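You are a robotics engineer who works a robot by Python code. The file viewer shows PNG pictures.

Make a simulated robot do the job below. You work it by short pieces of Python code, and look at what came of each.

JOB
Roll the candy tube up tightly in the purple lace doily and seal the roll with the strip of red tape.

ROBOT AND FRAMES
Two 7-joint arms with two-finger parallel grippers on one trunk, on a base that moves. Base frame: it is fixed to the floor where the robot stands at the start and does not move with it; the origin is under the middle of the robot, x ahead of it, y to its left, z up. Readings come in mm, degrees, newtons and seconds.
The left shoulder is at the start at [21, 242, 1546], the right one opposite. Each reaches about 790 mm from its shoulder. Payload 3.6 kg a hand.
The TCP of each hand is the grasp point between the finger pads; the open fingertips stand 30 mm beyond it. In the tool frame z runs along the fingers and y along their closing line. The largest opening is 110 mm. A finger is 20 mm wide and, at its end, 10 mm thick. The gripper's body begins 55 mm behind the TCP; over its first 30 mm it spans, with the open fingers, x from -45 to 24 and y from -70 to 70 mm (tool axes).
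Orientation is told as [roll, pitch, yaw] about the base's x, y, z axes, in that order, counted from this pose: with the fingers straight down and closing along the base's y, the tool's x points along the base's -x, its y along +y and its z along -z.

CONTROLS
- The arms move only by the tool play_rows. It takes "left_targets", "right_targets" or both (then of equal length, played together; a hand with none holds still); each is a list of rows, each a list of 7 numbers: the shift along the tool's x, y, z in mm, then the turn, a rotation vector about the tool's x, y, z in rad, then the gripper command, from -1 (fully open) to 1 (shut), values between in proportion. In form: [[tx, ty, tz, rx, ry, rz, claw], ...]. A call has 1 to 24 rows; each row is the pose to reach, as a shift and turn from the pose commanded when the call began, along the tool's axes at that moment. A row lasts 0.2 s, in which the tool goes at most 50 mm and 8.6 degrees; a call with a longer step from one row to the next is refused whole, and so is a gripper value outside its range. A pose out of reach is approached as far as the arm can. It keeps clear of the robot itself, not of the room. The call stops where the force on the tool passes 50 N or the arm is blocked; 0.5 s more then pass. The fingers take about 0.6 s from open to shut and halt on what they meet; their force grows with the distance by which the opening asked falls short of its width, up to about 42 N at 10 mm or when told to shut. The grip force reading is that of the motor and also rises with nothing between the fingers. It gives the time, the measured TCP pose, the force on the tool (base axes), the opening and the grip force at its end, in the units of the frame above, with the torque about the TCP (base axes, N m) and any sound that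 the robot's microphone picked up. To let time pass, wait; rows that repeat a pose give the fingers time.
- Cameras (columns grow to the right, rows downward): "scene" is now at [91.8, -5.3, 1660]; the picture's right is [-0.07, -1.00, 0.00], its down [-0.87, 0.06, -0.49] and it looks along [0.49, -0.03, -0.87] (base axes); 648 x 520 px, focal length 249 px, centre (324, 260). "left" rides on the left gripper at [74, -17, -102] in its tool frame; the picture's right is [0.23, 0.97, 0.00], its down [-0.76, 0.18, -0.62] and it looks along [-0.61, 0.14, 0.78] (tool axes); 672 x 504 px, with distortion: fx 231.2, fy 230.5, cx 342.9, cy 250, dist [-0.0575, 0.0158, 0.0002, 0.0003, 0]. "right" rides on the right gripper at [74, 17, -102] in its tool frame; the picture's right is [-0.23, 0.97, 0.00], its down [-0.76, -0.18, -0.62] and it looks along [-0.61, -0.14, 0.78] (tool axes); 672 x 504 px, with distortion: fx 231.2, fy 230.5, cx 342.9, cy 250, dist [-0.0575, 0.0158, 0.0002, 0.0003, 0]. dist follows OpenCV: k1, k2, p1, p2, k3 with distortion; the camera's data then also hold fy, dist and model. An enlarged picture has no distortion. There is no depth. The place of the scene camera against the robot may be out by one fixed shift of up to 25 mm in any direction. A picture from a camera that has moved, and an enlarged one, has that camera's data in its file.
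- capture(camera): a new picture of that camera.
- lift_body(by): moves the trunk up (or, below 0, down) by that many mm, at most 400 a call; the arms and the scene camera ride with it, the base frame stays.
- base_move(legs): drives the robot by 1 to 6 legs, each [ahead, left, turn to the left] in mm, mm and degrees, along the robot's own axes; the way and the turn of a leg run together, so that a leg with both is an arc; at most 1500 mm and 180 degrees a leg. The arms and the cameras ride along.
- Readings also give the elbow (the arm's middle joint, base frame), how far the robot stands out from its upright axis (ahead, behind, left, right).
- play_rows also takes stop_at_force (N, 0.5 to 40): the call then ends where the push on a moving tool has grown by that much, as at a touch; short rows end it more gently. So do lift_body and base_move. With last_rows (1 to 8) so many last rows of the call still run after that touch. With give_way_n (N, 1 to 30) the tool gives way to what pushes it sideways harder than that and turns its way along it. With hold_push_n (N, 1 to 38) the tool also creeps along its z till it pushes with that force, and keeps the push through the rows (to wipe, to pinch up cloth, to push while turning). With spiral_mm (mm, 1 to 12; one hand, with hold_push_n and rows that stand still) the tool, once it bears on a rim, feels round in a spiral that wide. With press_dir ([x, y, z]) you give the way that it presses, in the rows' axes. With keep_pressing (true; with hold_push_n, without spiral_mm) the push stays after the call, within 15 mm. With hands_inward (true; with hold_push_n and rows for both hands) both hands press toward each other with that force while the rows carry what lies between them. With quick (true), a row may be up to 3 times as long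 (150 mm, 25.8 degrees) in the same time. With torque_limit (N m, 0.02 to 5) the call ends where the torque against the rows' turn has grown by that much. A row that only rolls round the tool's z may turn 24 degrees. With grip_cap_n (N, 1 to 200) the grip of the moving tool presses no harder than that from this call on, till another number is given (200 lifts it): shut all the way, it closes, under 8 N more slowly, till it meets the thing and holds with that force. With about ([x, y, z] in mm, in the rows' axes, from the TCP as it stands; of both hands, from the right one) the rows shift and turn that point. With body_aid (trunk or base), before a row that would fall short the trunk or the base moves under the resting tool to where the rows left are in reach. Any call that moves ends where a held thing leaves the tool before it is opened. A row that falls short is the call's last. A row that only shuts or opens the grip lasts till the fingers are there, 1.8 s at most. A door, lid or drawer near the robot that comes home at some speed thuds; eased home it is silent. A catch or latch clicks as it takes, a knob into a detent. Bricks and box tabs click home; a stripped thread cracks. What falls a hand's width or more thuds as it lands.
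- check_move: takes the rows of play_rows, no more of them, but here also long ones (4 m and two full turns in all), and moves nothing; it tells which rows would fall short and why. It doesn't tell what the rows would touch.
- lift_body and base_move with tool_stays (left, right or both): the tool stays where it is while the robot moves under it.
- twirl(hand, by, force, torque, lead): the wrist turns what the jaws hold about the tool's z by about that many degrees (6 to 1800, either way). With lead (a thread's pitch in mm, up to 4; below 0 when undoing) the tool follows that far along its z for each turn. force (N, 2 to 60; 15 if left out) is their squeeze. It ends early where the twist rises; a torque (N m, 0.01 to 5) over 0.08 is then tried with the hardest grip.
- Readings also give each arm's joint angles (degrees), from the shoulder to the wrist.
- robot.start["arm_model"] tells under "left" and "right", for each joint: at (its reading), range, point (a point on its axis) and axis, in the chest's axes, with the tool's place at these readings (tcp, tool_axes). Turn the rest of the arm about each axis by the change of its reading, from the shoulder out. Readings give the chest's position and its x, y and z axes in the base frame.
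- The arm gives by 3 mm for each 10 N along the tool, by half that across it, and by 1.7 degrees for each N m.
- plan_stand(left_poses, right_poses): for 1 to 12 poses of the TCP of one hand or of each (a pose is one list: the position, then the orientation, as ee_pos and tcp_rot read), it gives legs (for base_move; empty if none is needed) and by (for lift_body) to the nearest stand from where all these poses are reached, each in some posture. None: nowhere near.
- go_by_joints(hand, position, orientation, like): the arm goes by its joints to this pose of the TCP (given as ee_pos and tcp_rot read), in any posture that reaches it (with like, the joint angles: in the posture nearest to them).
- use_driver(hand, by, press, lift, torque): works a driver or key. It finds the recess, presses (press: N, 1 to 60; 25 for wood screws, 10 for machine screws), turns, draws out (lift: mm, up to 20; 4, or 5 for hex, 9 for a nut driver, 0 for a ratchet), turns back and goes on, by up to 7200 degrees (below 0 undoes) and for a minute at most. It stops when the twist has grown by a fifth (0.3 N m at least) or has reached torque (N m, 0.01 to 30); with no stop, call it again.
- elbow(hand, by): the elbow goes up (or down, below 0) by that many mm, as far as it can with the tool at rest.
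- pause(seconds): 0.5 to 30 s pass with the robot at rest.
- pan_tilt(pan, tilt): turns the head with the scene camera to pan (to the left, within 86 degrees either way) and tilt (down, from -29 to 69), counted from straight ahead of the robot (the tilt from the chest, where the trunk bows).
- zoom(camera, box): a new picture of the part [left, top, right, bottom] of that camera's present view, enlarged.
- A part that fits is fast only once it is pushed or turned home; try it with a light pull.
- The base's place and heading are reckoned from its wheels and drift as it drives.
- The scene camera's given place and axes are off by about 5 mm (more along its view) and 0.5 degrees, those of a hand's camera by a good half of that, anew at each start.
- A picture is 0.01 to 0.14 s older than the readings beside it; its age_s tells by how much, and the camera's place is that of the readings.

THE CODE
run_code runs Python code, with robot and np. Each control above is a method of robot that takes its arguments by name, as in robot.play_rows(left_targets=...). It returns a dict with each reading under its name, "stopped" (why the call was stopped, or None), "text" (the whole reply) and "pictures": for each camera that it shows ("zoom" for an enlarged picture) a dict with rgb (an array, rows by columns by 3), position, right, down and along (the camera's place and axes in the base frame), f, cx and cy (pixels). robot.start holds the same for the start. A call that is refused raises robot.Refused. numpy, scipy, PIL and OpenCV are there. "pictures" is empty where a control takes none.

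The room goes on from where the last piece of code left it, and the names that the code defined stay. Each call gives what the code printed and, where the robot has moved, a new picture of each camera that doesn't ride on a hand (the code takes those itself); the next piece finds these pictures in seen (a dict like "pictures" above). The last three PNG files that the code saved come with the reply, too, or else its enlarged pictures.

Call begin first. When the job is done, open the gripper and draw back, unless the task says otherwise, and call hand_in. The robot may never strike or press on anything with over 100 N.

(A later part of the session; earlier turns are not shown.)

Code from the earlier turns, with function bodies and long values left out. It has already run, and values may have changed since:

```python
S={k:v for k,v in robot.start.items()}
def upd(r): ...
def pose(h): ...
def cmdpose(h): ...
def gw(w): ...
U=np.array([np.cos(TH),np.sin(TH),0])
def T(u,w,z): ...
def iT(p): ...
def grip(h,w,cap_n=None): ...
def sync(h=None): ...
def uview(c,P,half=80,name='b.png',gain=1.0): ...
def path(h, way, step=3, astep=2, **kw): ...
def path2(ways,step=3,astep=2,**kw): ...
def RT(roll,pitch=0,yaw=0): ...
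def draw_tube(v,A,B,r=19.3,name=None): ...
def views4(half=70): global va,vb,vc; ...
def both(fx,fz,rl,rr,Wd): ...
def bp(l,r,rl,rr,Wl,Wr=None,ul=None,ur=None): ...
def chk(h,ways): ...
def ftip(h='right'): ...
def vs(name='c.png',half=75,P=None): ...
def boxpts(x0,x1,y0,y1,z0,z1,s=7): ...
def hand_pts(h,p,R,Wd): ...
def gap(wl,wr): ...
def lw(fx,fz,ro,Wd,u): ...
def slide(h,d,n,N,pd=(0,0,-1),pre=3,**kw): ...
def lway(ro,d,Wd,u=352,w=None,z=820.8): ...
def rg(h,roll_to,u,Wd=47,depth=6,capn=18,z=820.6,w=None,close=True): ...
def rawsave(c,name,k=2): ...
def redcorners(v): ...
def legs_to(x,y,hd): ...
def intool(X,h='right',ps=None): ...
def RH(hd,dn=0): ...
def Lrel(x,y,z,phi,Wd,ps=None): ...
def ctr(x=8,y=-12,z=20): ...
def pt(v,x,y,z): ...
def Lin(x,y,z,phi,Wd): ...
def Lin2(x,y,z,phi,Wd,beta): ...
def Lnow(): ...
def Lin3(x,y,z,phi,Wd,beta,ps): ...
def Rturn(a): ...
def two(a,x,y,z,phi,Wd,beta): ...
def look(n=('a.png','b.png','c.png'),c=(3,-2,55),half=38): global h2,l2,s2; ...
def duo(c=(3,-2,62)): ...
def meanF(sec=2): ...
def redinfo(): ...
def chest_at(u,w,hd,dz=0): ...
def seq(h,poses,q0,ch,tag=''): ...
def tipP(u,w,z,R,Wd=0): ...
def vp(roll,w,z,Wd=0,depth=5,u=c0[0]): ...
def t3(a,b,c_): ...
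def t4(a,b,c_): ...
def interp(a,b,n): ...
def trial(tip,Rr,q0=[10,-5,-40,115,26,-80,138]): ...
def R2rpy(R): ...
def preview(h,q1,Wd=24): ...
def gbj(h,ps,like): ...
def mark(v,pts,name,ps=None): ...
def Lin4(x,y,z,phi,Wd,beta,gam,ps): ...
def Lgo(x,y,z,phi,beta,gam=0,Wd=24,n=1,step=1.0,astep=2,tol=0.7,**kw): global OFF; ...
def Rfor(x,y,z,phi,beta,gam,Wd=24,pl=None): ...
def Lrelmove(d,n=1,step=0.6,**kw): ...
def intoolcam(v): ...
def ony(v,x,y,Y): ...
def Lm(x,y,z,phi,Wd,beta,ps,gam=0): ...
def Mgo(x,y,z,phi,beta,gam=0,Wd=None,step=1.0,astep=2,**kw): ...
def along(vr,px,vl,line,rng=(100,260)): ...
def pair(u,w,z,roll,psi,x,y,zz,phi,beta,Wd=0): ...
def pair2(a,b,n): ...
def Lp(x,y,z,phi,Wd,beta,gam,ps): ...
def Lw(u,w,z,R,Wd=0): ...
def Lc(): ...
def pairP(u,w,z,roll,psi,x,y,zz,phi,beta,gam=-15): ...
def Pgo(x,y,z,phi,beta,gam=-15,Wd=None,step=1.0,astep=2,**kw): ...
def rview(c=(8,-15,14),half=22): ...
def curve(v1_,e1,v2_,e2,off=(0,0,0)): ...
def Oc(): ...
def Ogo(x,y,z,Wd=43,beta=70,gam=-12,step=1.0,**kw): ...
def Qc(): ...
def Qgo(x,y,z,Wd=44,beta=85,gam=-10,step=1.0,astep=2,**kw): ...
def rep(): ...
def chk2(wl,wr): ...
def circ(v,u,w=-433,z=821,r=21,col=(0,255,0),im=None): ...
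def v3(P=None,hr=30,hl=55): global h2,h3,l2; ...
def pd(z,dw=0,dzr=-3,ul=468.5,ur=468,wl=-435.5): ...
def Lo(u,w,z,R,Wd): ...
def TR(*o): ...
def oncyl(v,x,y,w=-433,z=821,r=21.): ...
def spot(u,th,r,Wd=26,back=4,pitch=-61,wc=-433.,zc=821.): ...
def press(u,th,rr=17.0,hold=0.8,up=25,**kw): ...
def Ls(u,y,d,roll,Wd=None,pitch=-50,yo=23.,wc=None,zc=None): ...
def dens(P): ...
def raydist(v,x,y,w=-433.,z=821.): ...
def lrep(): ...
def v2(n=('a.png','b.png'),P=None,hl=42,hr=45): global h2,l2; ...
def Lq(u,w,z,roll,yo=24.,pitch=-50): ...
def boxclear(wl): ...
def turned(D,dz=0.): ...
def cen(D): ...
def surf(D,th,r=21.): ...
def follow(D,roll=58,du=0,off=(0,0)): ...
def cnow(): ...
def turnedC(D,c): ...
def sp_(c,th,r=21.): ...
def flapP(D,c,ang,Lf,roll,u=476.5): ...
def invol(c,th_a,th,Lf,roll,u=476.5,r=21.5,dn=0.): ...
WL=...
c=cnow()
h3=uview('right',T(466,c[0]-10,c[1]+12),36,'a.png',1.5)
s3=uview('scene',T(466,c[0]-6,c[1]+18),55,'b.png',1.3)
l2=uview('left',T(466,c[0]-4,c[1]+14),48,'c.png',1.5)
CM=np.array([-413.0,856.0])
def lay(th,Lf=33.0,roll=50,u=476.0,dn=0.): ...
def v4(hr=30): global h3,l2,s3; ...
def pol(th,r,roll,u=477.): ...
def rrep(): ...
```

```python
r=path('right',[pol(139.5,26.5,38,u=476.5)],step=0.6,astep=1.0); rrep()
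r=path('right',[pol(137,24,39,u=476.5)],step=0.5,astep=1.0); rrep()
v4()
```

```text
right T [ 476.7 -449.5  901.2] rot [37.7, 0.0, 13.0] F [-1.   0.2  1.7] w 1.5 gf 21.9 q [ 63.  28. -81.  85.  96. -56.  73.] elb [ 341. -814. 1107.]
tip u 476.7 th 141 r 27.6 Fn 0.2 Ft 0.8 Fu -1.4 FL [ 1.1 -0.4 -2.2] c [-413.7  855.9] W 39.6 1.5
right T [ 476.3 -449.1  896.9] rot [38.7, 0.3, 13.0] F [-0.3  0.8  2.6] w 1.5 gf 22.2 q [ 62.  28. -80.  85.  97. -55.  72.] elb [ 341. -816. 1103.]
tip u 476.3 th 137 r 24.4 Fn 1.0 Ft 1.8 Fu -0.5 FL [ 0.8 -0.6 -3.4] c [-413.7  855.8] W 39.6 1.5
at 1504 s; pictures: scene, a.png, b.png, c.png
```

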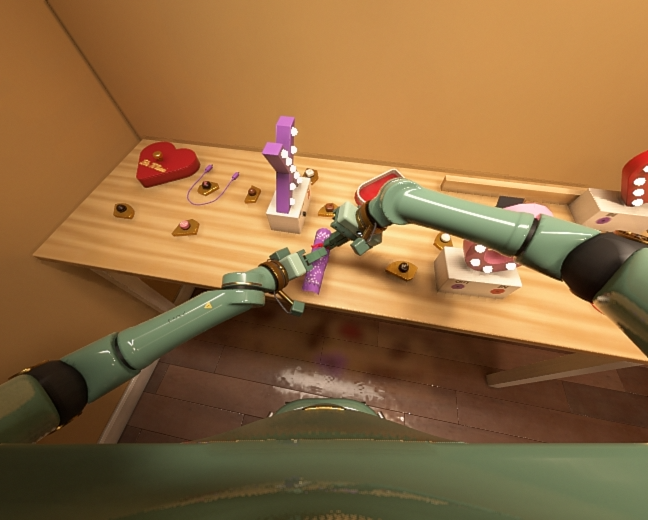

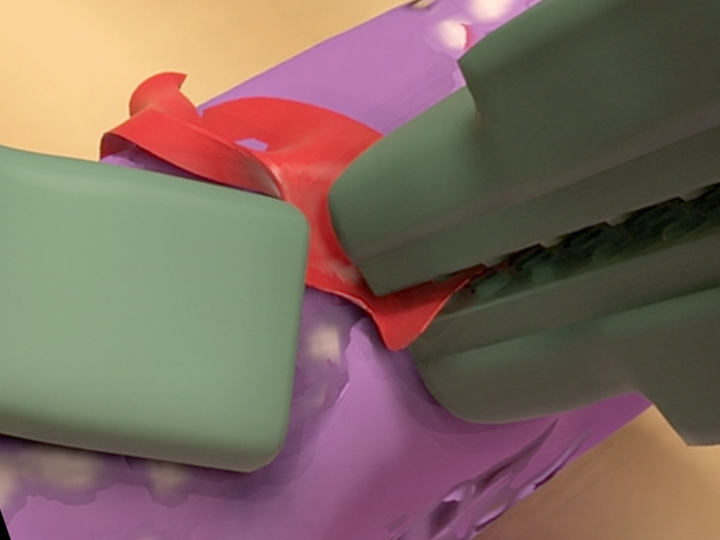

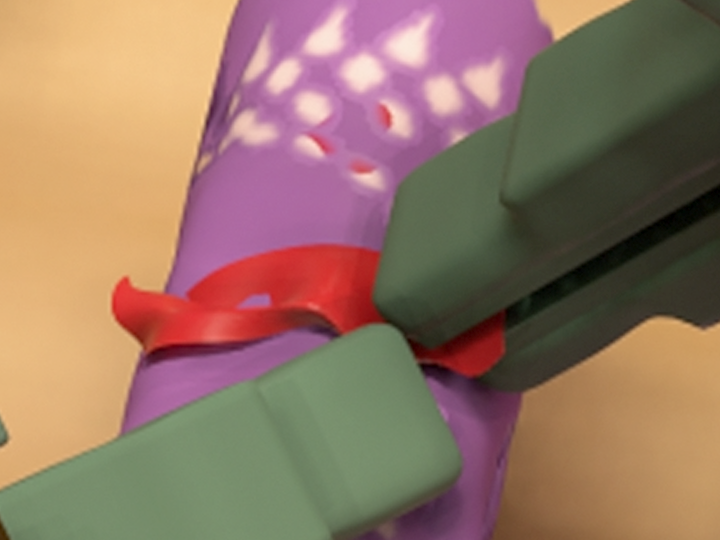

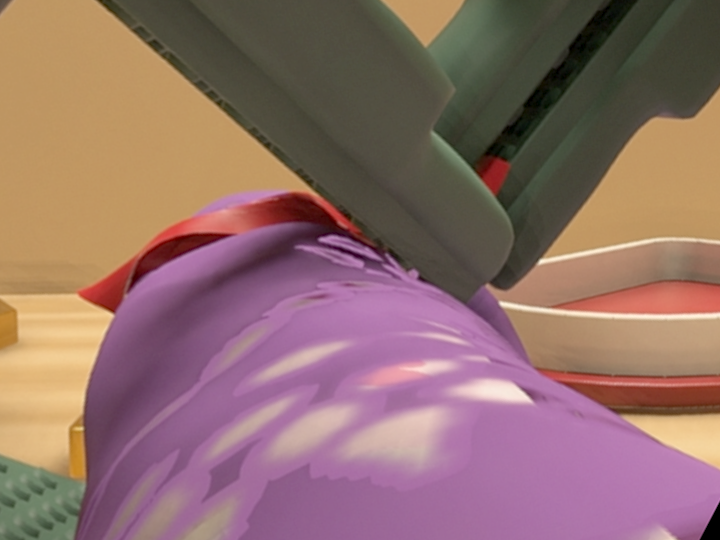

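```python
r=path('right',[pol(136.5,22,41,u=476.5)],step=0.5,astep=0.8); rrep()
if np.linalg.norm(S['right_mean force'])<4.5:
    r=path('right',[pol(136.5,20.5,42,u=476.5)],step=0.5,astep=0.8); rrep()
v4(26)
```

```text
right T [ 477.4 -449.   895.6] rot [40.3, 0.2, 13.0] F [-1.   0.2  1.3] w 1.5 gf 21.6 q [ 61.  28. -79.  85.  97. -53.  69.] elb [ 336. -818. 1103.]
tip u 477.2 th 137 r 23.5 Fn 1.4 Ft 1.1 Fu -1.2 FL [ 0.8  0.2 -3.6] c [-413.6  855.7] W 39.6 1.5
right T [ 475.9 -449.6  895.3] rot [41.7, 0.1, 13.1] F [ 0.6 -0.9  2.6] w 1.5 gf 21.6 q [ 60.  29. -78.  85.  98. -52.  67.] elb [ 332. -817. 1095.]
tip u 476.1 th 138 r 23.6 Fn 1.9 Ft 1.5 Fu -0.2 FL [ 0.1  0.2 -4. ] c [-413.5  855.5] W 39.6 1.5
at 1507 s; pictures: scene, a.png, b.png, c.png
```

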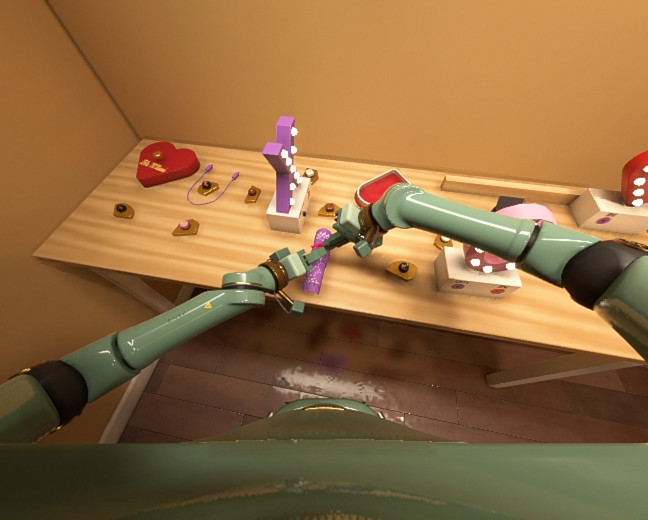

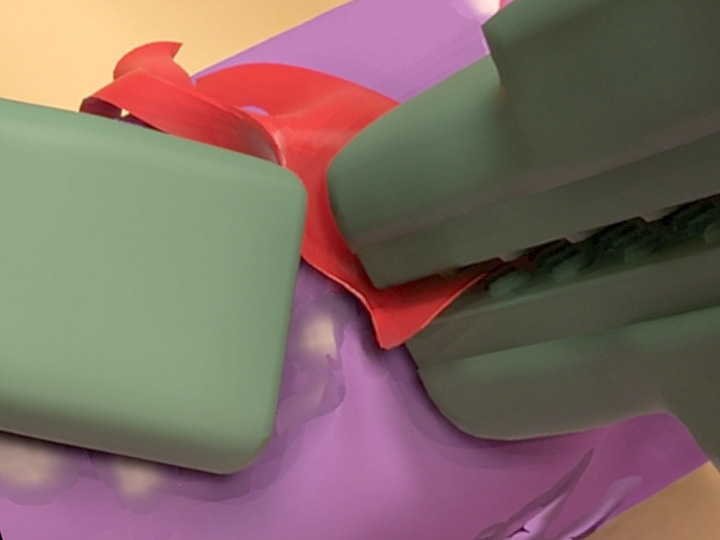

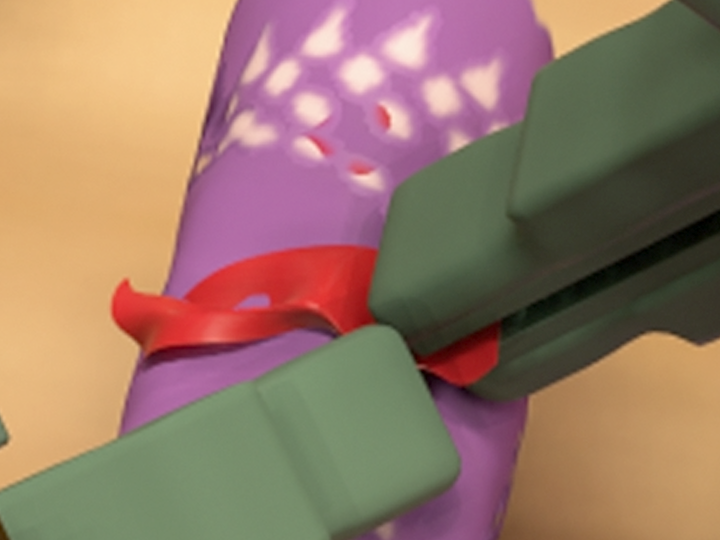

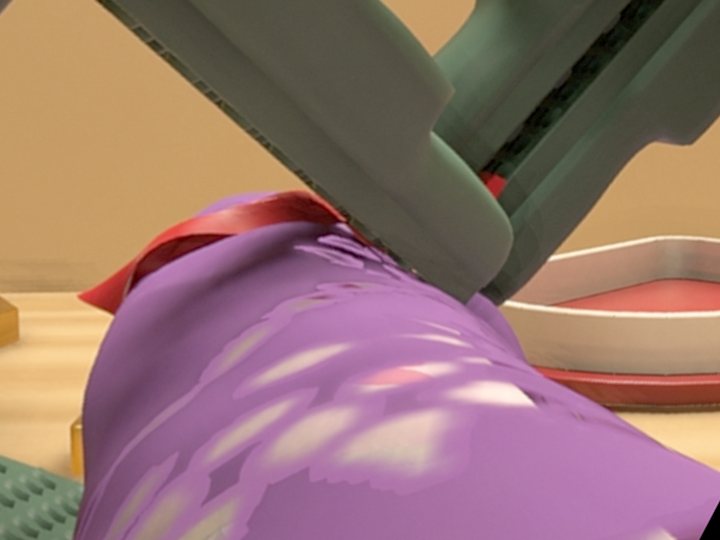

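```python
r=path('right',[pol(136.5,18.5,42,u=476.5)],step=0.5,astep=0.8); rrep()
if np.linalg.norm(S['right_mean force'])<4.5:
    r=path('right',[pol(136.5,17,42,u=476.5)],step=0.5,astep=0.8); rrep()
v4(26)
```

```text
right T [ 475.8 -448.4  892.9] rot [41.6, 0.1, 13.0] F [ 0.3 -2.2  4.7] w 1.5 gf 21.5 q [ 60.  29. -78.  84.  98. -52.  67.] elb [ 333. -818. 1096.]
tip u 475.8 th 130 r 22.1 Fn 4.2 Ft 1.9 Fu -0.3 FL [ 0.1  1.9 -5.4] c [-411.5  856.3] W 39.6 1.5
at 1509 s; pictures: scene, a.png, b.png, c.png
```

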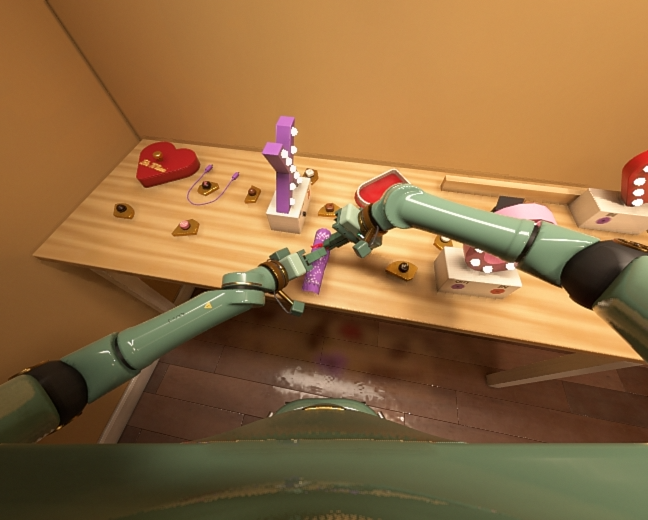

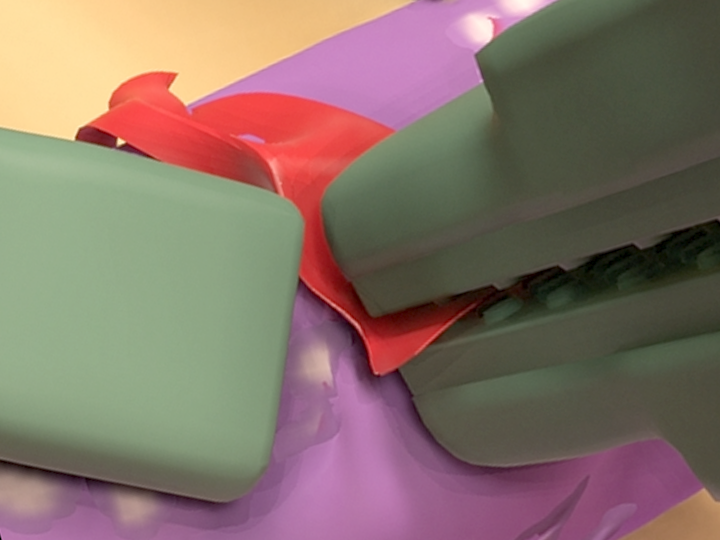

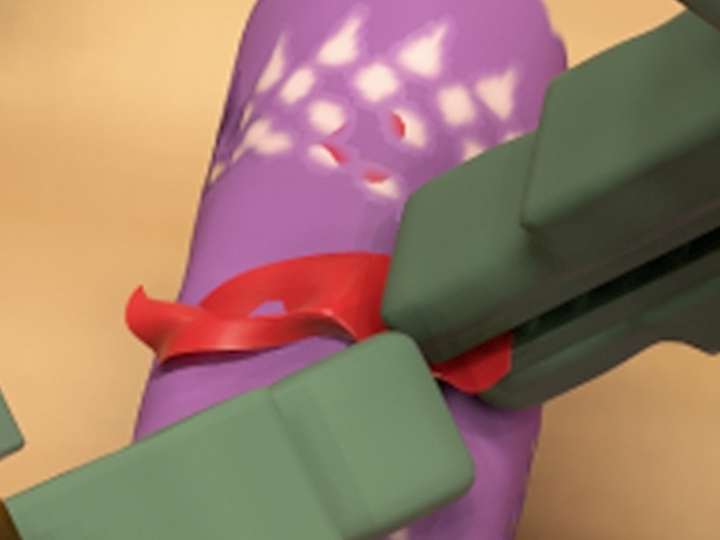

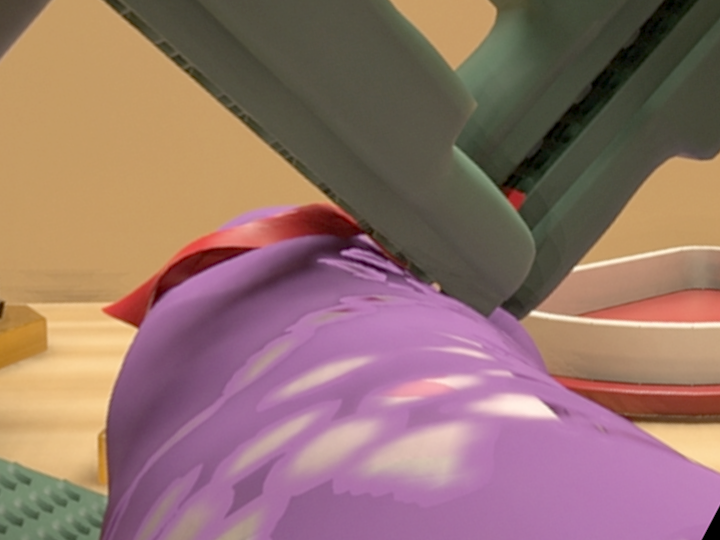

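```python
def Rp(th,r,roll,Wd,u=476.5,c=None):
    q=sp_(CM if c is None else c,th,r); R=RT(roll,0,0); return (T(u,q[0],q[1])-R@np.array([0,Wd/2,30.]),R,gw(Wd))
upd(robot.pause(seconds=1.0))
print(gap((*cmdpose('left'),gw(40)),Rp(138.5,18.7,42,22)))
r=path('right',[Rp(138.8,18.7,42,6),Rp(138.8,18.7,42,22)],step=0.8,astep=0.8); rrep()
v4(26)
```

```text
3.9
right T [ 475.7 -452.8  886.4] rot [42.0, 0.3, 13.0] F [ 1.6 -0.4  2.5] w 21.0 gf 0.8 q [ 59.  29. -78.  84.  98. -52.  65.] elb [ 328. -823. 1088.]
tip u 475.8 th 109 r 23.7 Fn 1.9 Ft 2.8 Fu 0.5 FL [-0.5  1.1 -4.1] c [-412.3  855.9] W 39.6 22.4
at 1514 s; pictures: scene, a.png, b.png, c.png
```

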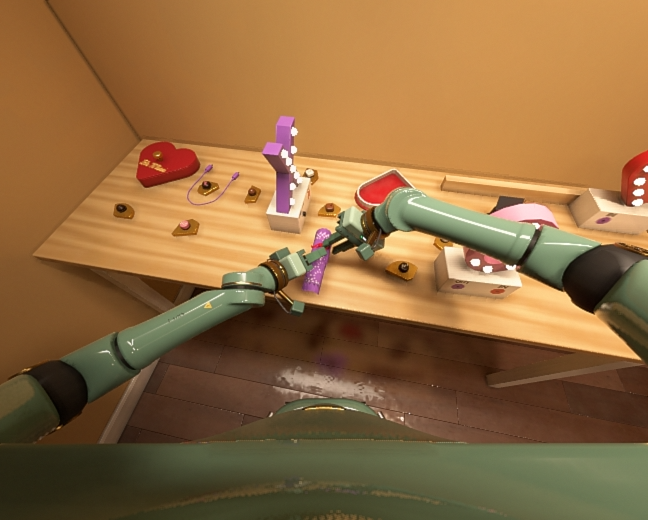

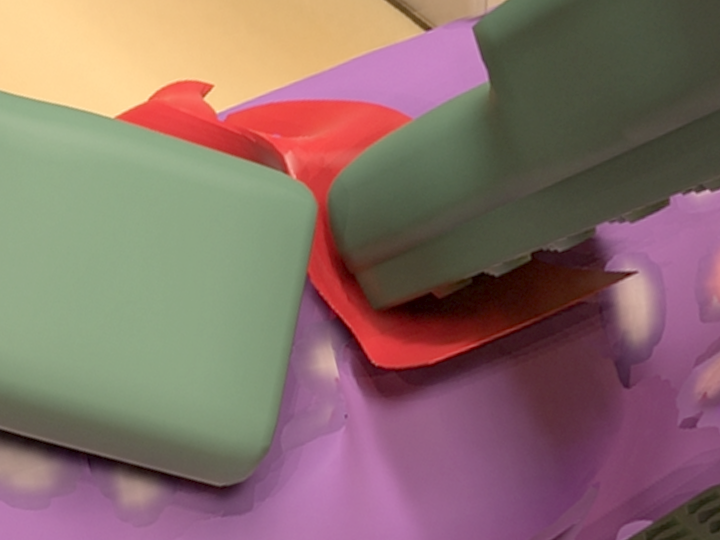

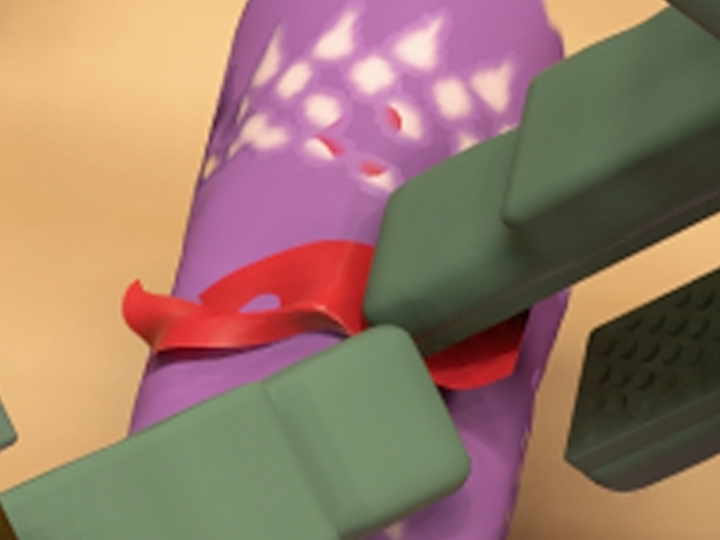

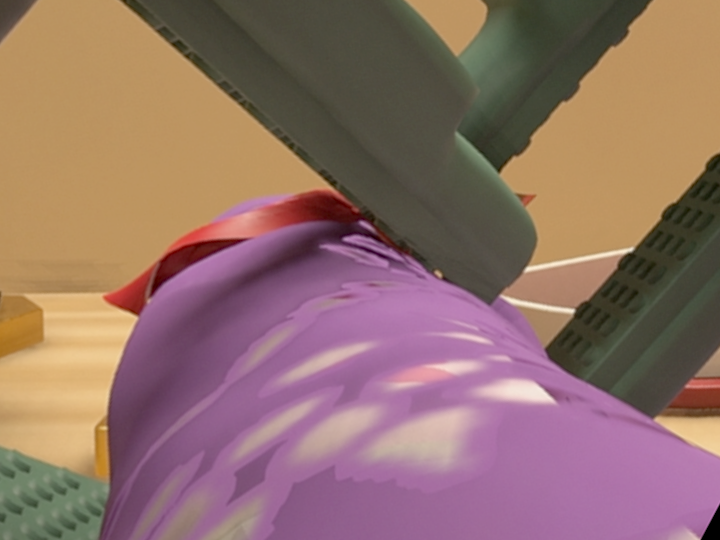

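```python
def rrep2():
    upd(robot.pause(seconds=0.7)); p,R=pose('right'); t=iT(p+R@np.array([0,S['right_grip_width']/2,30.])); c=cnow(); v=t[1:]-c; a=np.arctan2(-v[0],-v[1]); F=iT(S['right_mean force']); n=iT(-R[:,2])[1:]; tt=iT(R[:,1])[1:]
    print('edge u',t[0].round(1),'th',round(np.degrees(a)%360),'r',np.linalg.norm(v).round(1),'Fn',(F[1:]@n).round(1),'Ft',(F[1:]@tt).round(1),'Fu',F[0].round(1),'FL',iT(S['left_mean force']).round(1),'c',c.round(1),'W',S['left_grip_width'],S['right_grip_width'])
r=path('right',[Rp(138.5,22,42,22),Rp(130,22.3,44,22),Rp(122,22.5,48,22)],step=0.7,astep=0.8,stop_at_force=6); rrep2()
c=cnow(); uview('right',T(470,c[0]-14,c[1]+14),26,'a.png',1.5)
r=path('right',[Rp(122,18.8,48,22)],step=0.5,astep=0.8,stop_at_force=8); rrep2()
c=cnow(); uview('right',T(470,c[0]-14,c[1]+14),26,'b.png',1.5); s3=uview('scene',T(468,c[0]-6,c[1]+18),42,'c.png',1.3)
```

```text
right T [ 477.1 -462.   880. ] rot [47.6, 0.1, 12.8] F [-1.1  2.3  3. ] w 22.4 gf 1.9 q [ 55.  31. -74.  83. 103. -48.  55.] elb [ 316. -834. 1076.]
edge u 477.0 th 121 r 23.2 Fn 0.8 Ft 3.6 Fu -0.1 FL [ 0.4 -2.  -4.2] c [-412.7  855.8] W 39.6 22.4
right T [ 475.9 -460.4  878.7] rot [47.6, 0.2, 12.7] F [ 1.6 -2.2  1. ] w 21.8 gf 0.0 q [ 54.  30. -74.  83. 102. -48.  55.] elb [ 317. -832. 1074.]
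edge u 475.9 th 119 r 21.0 Fn 3.4 Ft -0.7 Fu 1.4 FL [-1.2  3.2 -2.6] c [-412.3  856.5] W 39.6 21.9
at 1522 s; pictures: scene, a.png, b.png, c.png
```

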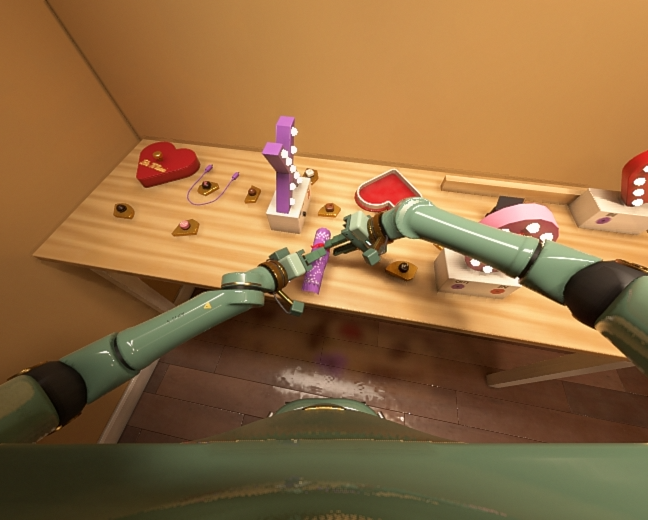

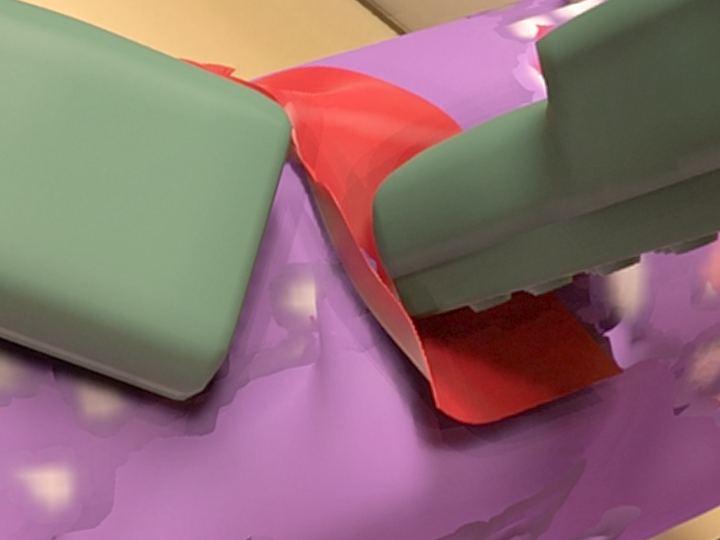

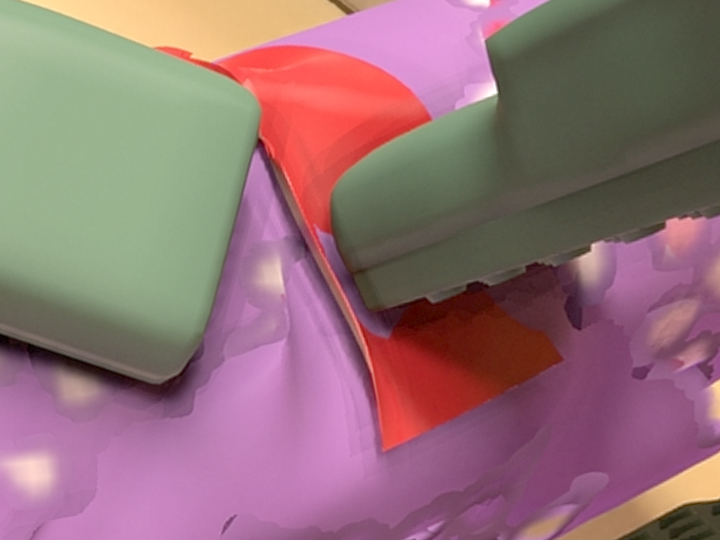

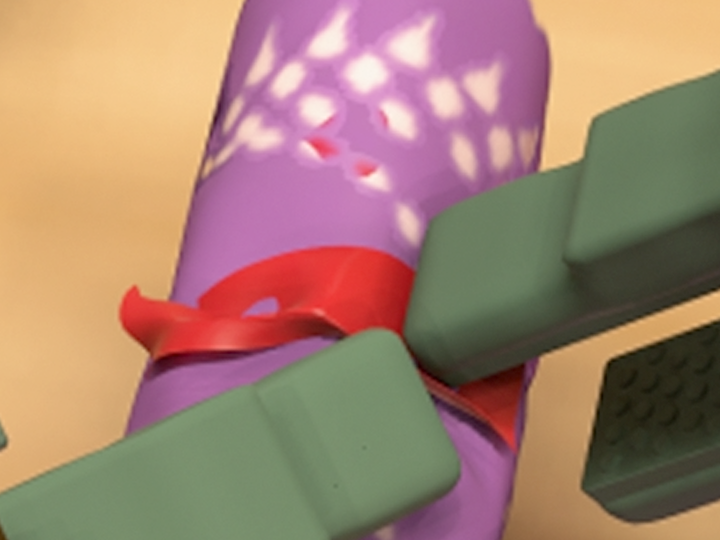

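```python
def lowz(b): 
    P=np.array([iT(x) for x in hand_pts('right',b[0],b[1],(1-b[2])*55)]); m=P[:,1]<-578
    return round(float(P[:,2].min())),(round(float(P[m,2].min())) if m.any() else None)
wl=(*cmdpose('left'),gw(40))
for a in [Rp(108,18.5,60,20,u=474),Rp(97,18.5,70,14,u=474),Rp(92,18.5,74,10,u=474)]: print(gap(wl,a),lowz(a))
upd(robot.pause(seconds=0.6))
r=path('right',[Rp(122,25,48,22),Rp(115,25.5,54,20,u=475),Rp(108,25.5,60,20,u=474)],step=1.0,astep=1.2,stop_at_force=8); rrep2()
c=cnow(); uview('right',T(470,c[0]-18,c[1]+8),26,'a.png',1.5)
r=path('right',[Rp(108,18.3,60,20,u=474)],step=0.6,astep=0.8,stop_at_force=8); rrep2()
c=cnow(); uview('right',T(470,c[0]-18,c[1]+8),26,'b.png',1.5); s3=uview('scene',T(468,c[0]-6,c[1]+18),42,'c.png',1.3)
```

```text
7.6 (834, 886)
10.1 (815, 859)
11.1 (808, 848)
right T [ 473.5 -469.   870.8] rot [59.6, 0.2, 13.0] F [ 0.  -0.4  0.5] w 20.5 gf 0.3 q [ 45.  30. -64.  78. 118. -46.  31.] elb [ 288. -839. 1048.]
edge u 473.4 th 108 r 25.5 Fn 0.1 Ft 0.5 Fu -0.1 FL [-0.   0.  -1.8] c [-413.7  856.7] W 39.6 20.5
right T [ 472.6 -463.9  869.6] rot [59.6, 0.2, 13.1] F [-1.3 -2.9  1.1] w 20.4 gf 0.1 q [ 45.  30. -65.  78. 117. -46.  32.] elb [ 290. -835. 1045.]
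edge u 472.6 th 113 r 21.9 Fn 3.0 Ft -0.6 Fu -0.5 FL [ 0.7  3.  -2.5] c [-412.6  854.8] W 39.6 20.4
at 1531 s; pictures: scene, a.png, b.png, c.png
```

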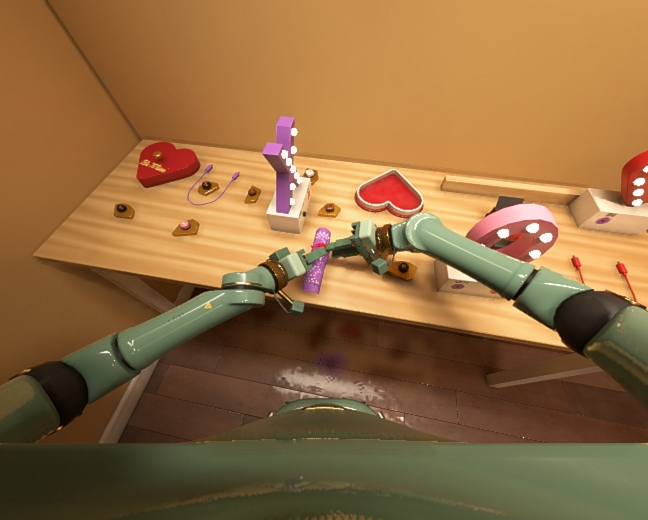

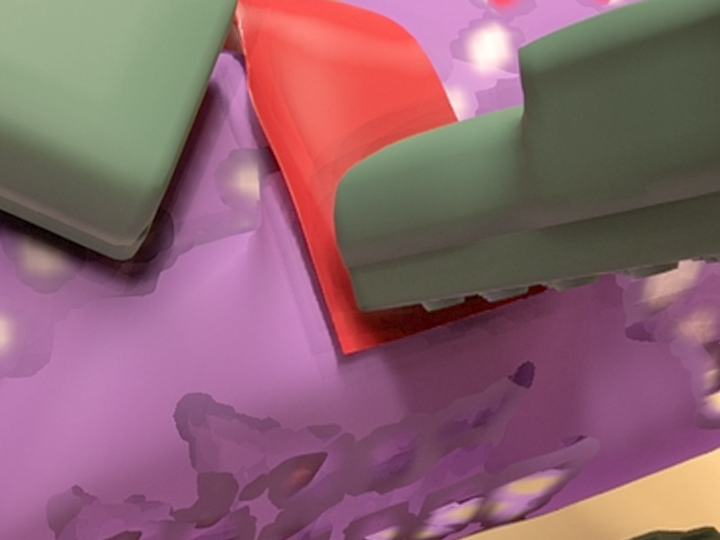

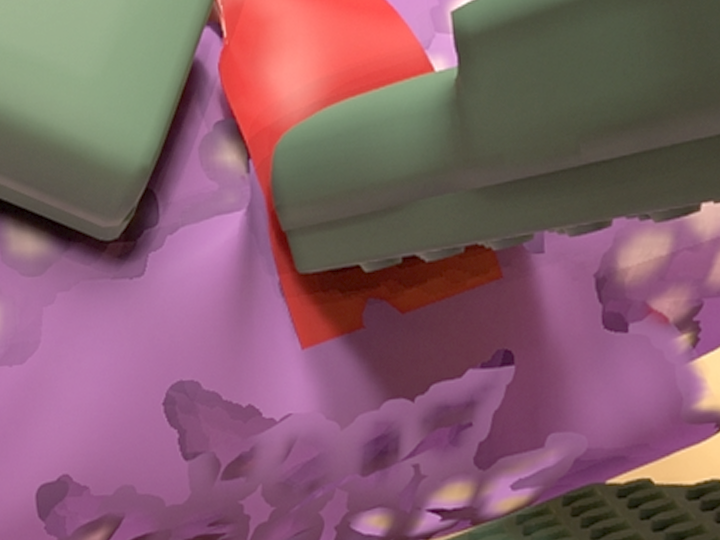

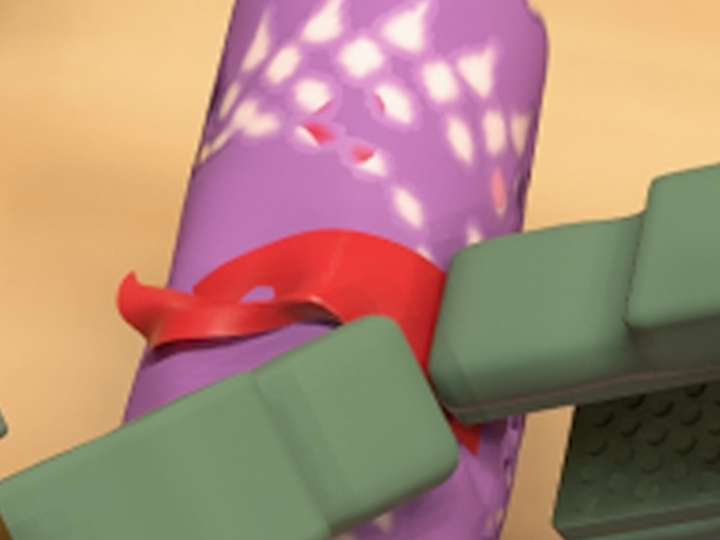

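```python
r=path('right',[Rp(108,16.3,60,20,u=474)],step=0.5,astep=0.8,stop_at_force=8); upd(robot.pause(seconds=0.8)); rrep2()
r=path('right',[Rp(108,25.5,60,16,u=474),Rp(100,26,66,14,u=474),Rp(93,25.5,72,12,u=474)],step=1.0,astep=1.2,stop_at_force=10); rrep2()
r=path('right',[Rp(93,16.5,72,12,u=474)],step=0.6,astep=0.8,stop_at_force=9); upd(robot.pause(seconds=0.8)); rrep2()
r=path('right',[Rp(93,27,72,12,u=474),Rp(135,40,55,30,u=480)],step=1.2,astep=1.5,stop_at_force=10); rrep2()
c=cnow(); h3=uview('right',T(470,c[0]-16,c[1]+10),32,'a.png',1.5); s3=uview('scene',T(468,c[0]-4,c[1]+16),42,'b.png',1.3); l2=uview('left',T(466,c[0],c[1]+8),50,'c.png',1.5)
```

```text
right T [ 473.5 -462.1  869.9] rot [59.6, 0.2, 13.1] F [-1.  -4.3  2.8] w 20.4 gf 0.0 q [ 45.  29. -65.  78. 117. -46.  31.] elb [ 287. -835. 1042.]
edge u 473.4 th 110 r 21.8 Fn 5.5 Ft -1.0 Fu -0.7 FL [ 1.   5.  -3.3] c [-410.6  856. ] W 39.6 20.4
right T [ 474.2 -468.5  861.3] rot [71.5, 0.4, 12.8] F [-0.6 -0.6 -0.3] w 12.3 gf 0.0 q [ 36.  26. -52.  70. 133. -53.  12.] elb [ 258. -816. 1012.]
edge u 474.1 th 91 r 25.4 Fn 0.0 Ft -0.1 Fu 0.3 FL [-0.   0.1 -1.1] c [-412.7  856.9] W 39.6 12.3
right T [ 474.7 -461.5  860.9] rot [71.5, 0.5, 12.9] F [-2.6 -4.9  1.3] w 12.3 gf 0.0 q [ 37.  24. -53.  69. 132. -53.  12.] elb [ 262. -812. 1014.]
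edge u 474.8 th 93 r 21.5 Fn 6.1 Ft -0.0 Fu -1.6 FL [ 1.5  5.7 -2.7] c [-409.7  855.9] W 39.6 12.3
right T [ 479.9 -474.4  888.5] rot [54.7, 0.3, 12.8] F [ 0.2 -0.   0.6] w 30.2 gf 0.1 q [ 51.  33. -69.  83. 113. -46.  42.] elb [ 305. -849. 1069.]
edge u 480.1 th 132 r 38.8 Fn 0.1 Ft 0.2 Fu 0.3 FL [-0.  -0.3 -0.8] c [-412.3  857.7] W 39.6 30.2
at 1553 s; pictures: scene, a.png, b.png, c.png
```

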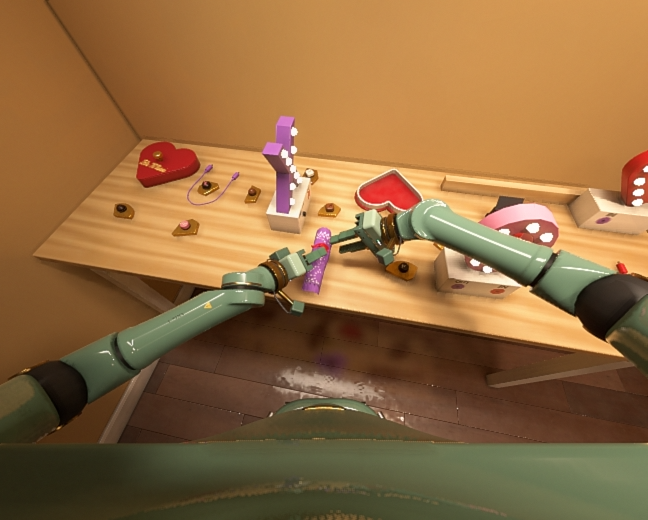

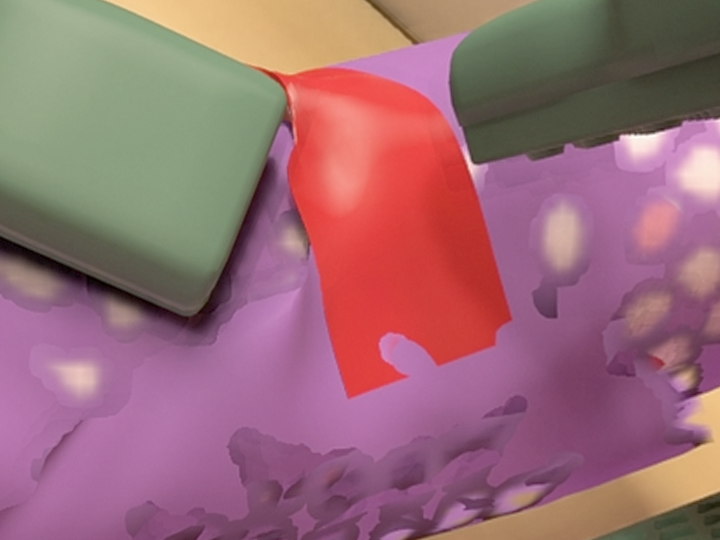

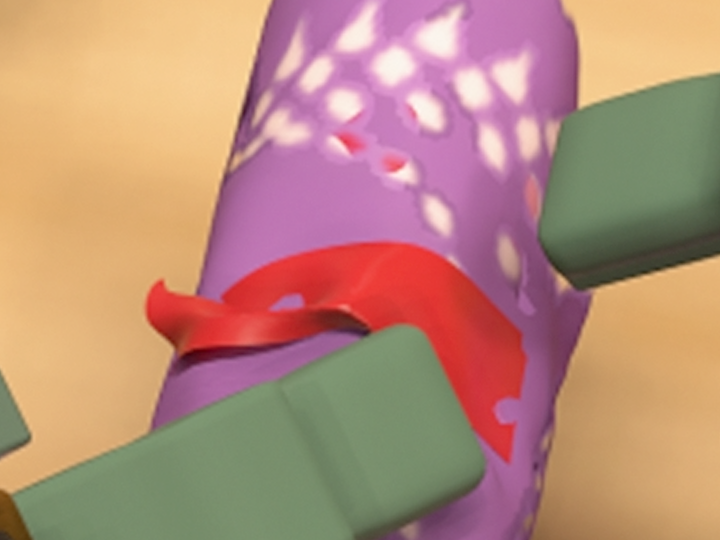

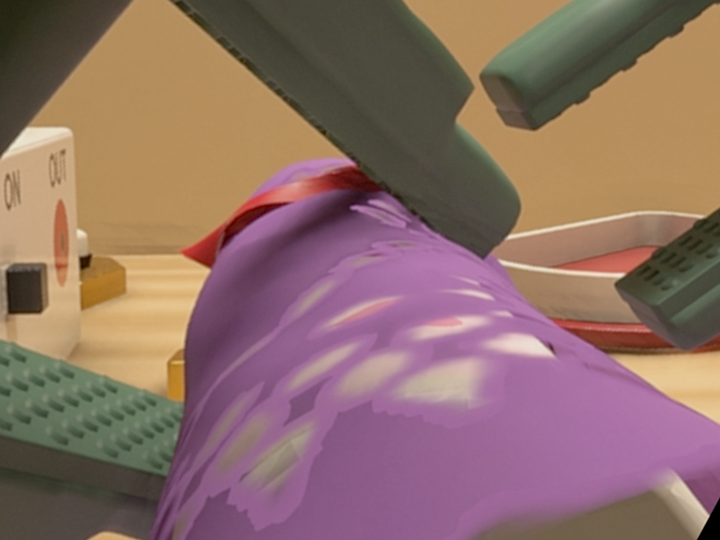

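```python
wl=(*cmdpose('left'),gw(40))
print([gap(wl,Rp(th,19,ro,14,u=478)) for th,ro in ((128,42),(142,30),(152,22))])
for th,ro in ((128,42),(143,29)):
    r=path('right',[Rp(th,27,ro,14,u=478)],step=1.5,astep=2,stop_at_force=6)
    r=path('right',[Rp(th,16.8,ro,14,u=478)],step=0.7,astep=1,stop_at_force=9); upd(robot.pause(seconds=0.5)); rrep2()
    r=path('right',[Rp(th,27,ro,14,u=478)],step=1.5,astep=2)
r=path('right',[Rp(135,60,50,30,u=484)],step=3,astep=2,stop_at_force=6); rrep2()
c=cnow(); h3=uview('right',T(470,c[0]-10,c[1]+14),32,'a.png',1.5); s3=uview('scene',T(468,c[0]-4,c[1]+16),42,'b.png',1.3)
```

```text
[6.5, 5.1, 5.1]
right T [ 478.5 -460.3  890.9] rot [41.7, 0.3, 12.9] F [-0.6 -0.4 -0.2] w 18.7 gf 0.1 q [ 60.  30. -79.  85.  99. -51.  65.] elb [ 331. -829. 1098.]
right T [ 479.  -452.1  883. ] rot [41.6, 0.2, 12.9] F [-0.8 -4.8  2.8] w 13.4 gf 0.1 q [ 60.  29. -79.  83.  99. -51.  65.] elb [ 332. -818. 1093.]
edge u 478.9 th 120 r 19.0 Fn 5.0 Ft -1.6 Fu -0.2 FL [ 0.1  4.4 -3.8] c [-410.7  855.4] W 39.6 13.4
right T [ 477.9 -458.5  889.6] rot [41.6, 0.2, 12.9] F [-0.4 -0.3  0.3] w 13.7 gf 0.2 q [ 60.  30. -79.  85.  99. -51.  65.] elb [ 331. -829. 1098.]
right T [ 478.5 -450.1  902. ] rot [28.7, 0.6, 12.8] F [ 0.5 -0.1 -0.5] w 13.7 gf 0.2 q [ 69.  25. -85.  84.  96. -64.  82.] elb [ 357. -798. 1126.]
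right T [ 479.2 -444.2  893.7] rot [28.8, 0.6, 12.8] F [-0.7 -4.   5.6] w 13.6 gf 0.0 q [ 68.  24. -85.  82.  96. -63.  82.] elb [ 353. -789. 1122.]
edge u 479.0 th 143 r 20.8 Fn 5.8 Ft -1.0 Fu -0.9 FL [ 0.9  4.  -5.9] c [-411.2  854.2] W 39.6 13.6
right T [ 476.4 -449.9  900.7] rot [28.7, 0.4, 12.7] F [-0.3 -0.  -0.2] w 13.6 gf 0.1 q [ 69.  25. -85.  84.  96. -64.  83.] elb [ 357. -799. 1125.]
right T [ 484.2 -489.4  908.4] rot [49.5, 0.2, 13.0] F [ 0.6  0.4 -0.1] w 29.6 gf 0.0 q [ 55.  36. -72.  87. 109. -50.  52.] elb [ 314. -858. 1091.]
edge u 484.1 th 134 r 61.0 Fn 0.1 Ft 0.1 Fu 0.2 FL [ 0.3 -0.  -1. ] c [-413.2  857.6] W 39.6 29.6
at 1575 s; pictures: scene, a.png, b.png
```

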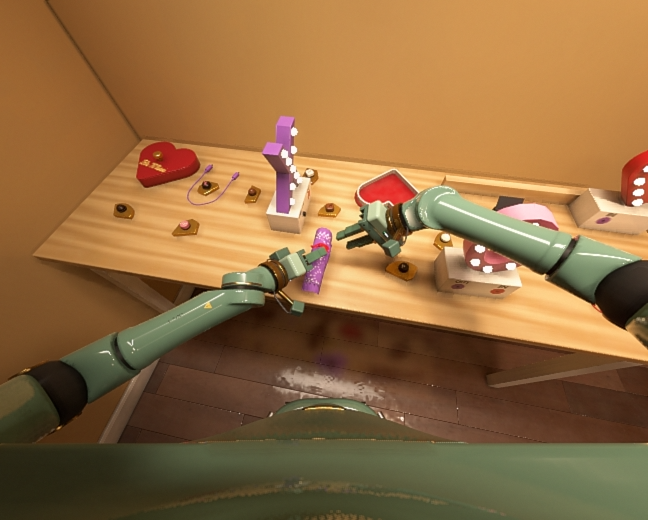

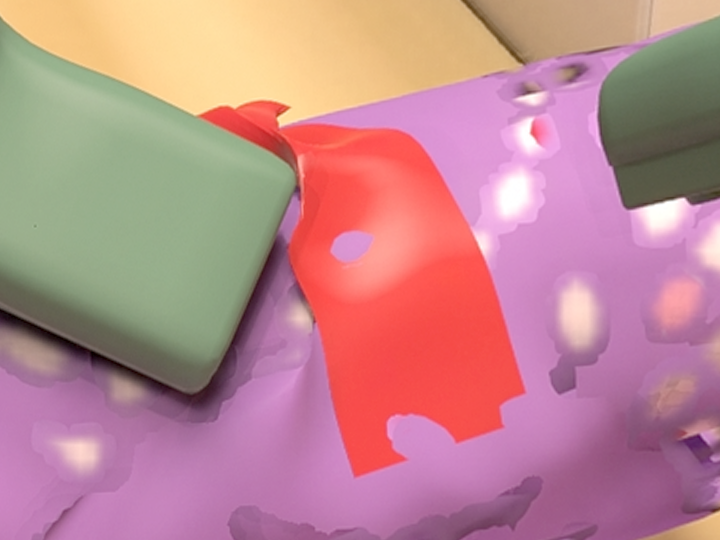

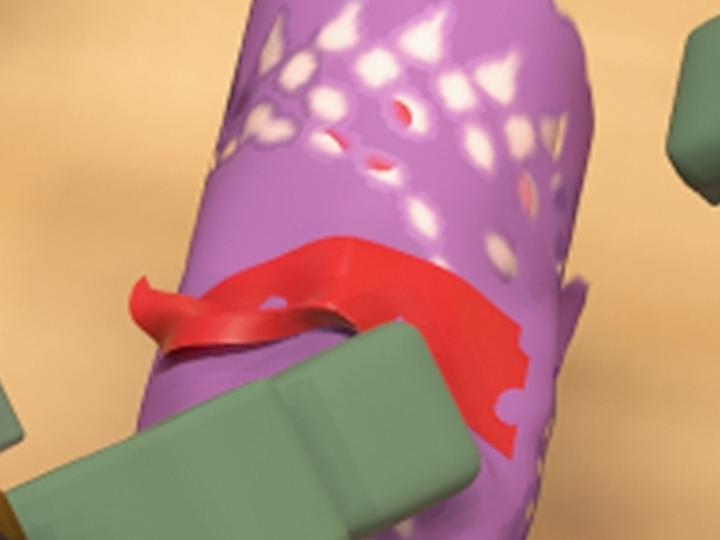

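```python
def sh(w_,du): return (w_[0]+du*U,w_[1],w_[2])
wrA=tipP(490,-490,915,RT(45,0,0),30)
a1=sh(turnedC(55,(-416,846)),5); a2=sh(turnedC(40,(-420,830)),10)
print(gap(a1,wrA),gap(a2,wrA),boxclear(a1),boxclear(a2))
r=path('right',[wrA],step=4,astep=3)
r=path('left',[a1,a2],step=2,astep=1.8,stop_at_force=6)
r=path('left',[sh(turnedC(40,(-420,817)),10)],step=0.7,stop_at_force=2.5); lrep(); c=cnow(); print(c)
h3=uview('right',T(478,c[0],c[1]+10),50,'a.png',1.4); s3=uview('scene',T(460,c[0],c[1]+10),100,'b.png',1.3); l2=uview('left',T(440,c[0],c[1]),80,'c.png',1.5)
```

```text
65.0 48.3 (69.0, 854.3) (50.6, 858.8)
right T [ 491.4 -510.1  937.6] rot [44.9, 0.3, 12.9] F [-0.5  0.5 -0.2] w 29.6 gf 0.1 q [ 62.  40. -76.  91. 109. -54.  60.] elb [ 321. -877. 1122.]
left T [ 442.2 -415.8  852.6] rot [-13.2, -48.0, 22.9] F [ 1.  -0.1 -0.9] w 39.5 gf 19.4 q [ 31.  18. -66.  98.  11. -72.  89.] elb [ 121. -170.  984.]
STOP stopped in row 13 (left hand): the force on the tool changed by as much as was asked; the commanded pose now lies on the row's line, as far along as the tool got
left T [ 442.3 -416.6  843.4] rot [-13.3, -48.1, 22.9] F [0.5 0.5 0.1] w 39.5 gf 19.8 q [ 31.  17. -66.  97.  10. -71.  89.] elb [ 123. -171.  986.]
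pad corner [ 458.4 -440.3  819.6] yd [-9.0, 2.8] other [30.5, 2.8] roll -8.8 W 39.5 19.8 FL [0.5 0.1 0.4] FR [0.3 0.3 0. ]
[-420.27413125  821.66498588]
at 1586 s; pictures: scene, a.png, b.png, c.png
```

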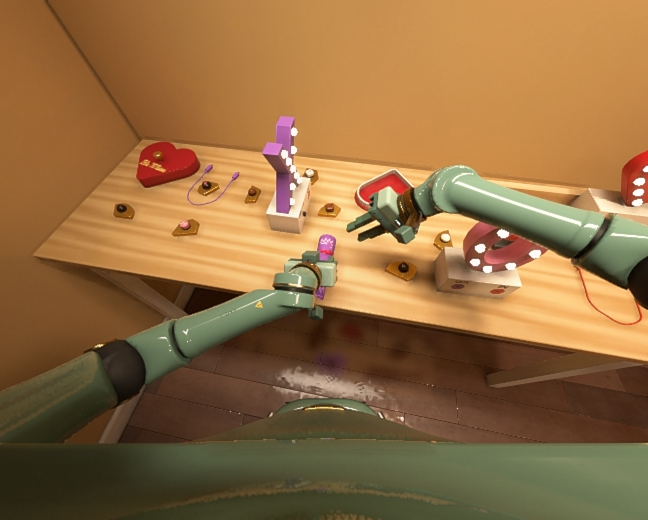

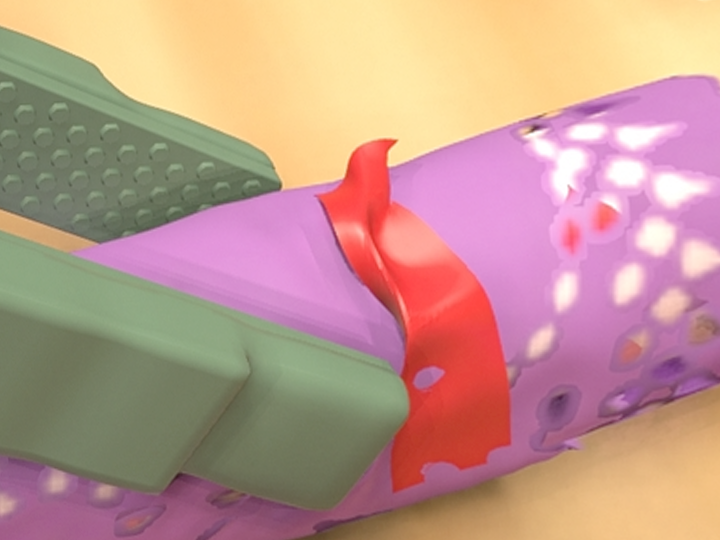

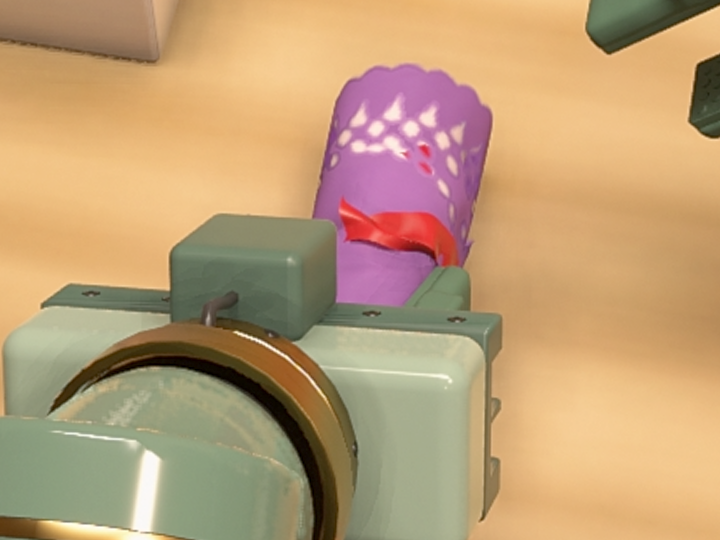

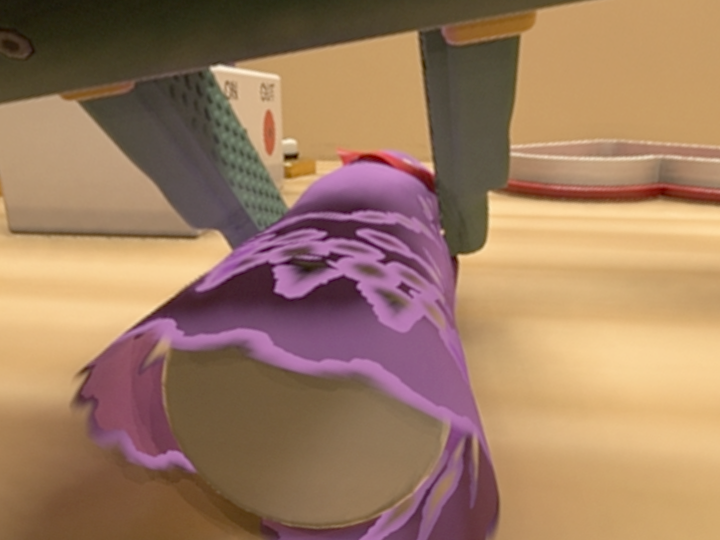

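```python
grip('left',49,200); upd(robot.pause(seconds=2.0)); sync('left'); lrep()
c=cnow()
h3=uview('right',T(470,c[0],c[1]+5),60,'a.png',1.4); s3=uview('scene',T(460,c[0],c[1]+10),100,'b.png',1.3); l2=uview('left',T(440,c[0],c[1]),80,'c.png',1.5)
```

```text
left T [ 441.9 -417.3  843.4] rot [-13.3, -48.1, 22.9] F [-0.2 -0.3 -0.3] w 48.8 gf 0.1 q [ 31.  18. -66.  97.  10. -71.  89.] elb [ 120. -169.  985.]
pad corner [ 457.8 -445.6  820.3] yd [-14.3, 2.9] other [34.5, 2.9] roll -8.8 W 48.8 0.0 FL [-0.  -0.  -0.2] FR [ 0.  -0.2 -0. ]
at 1589 s; pictures: scene, a.png, b.png, c.png
```

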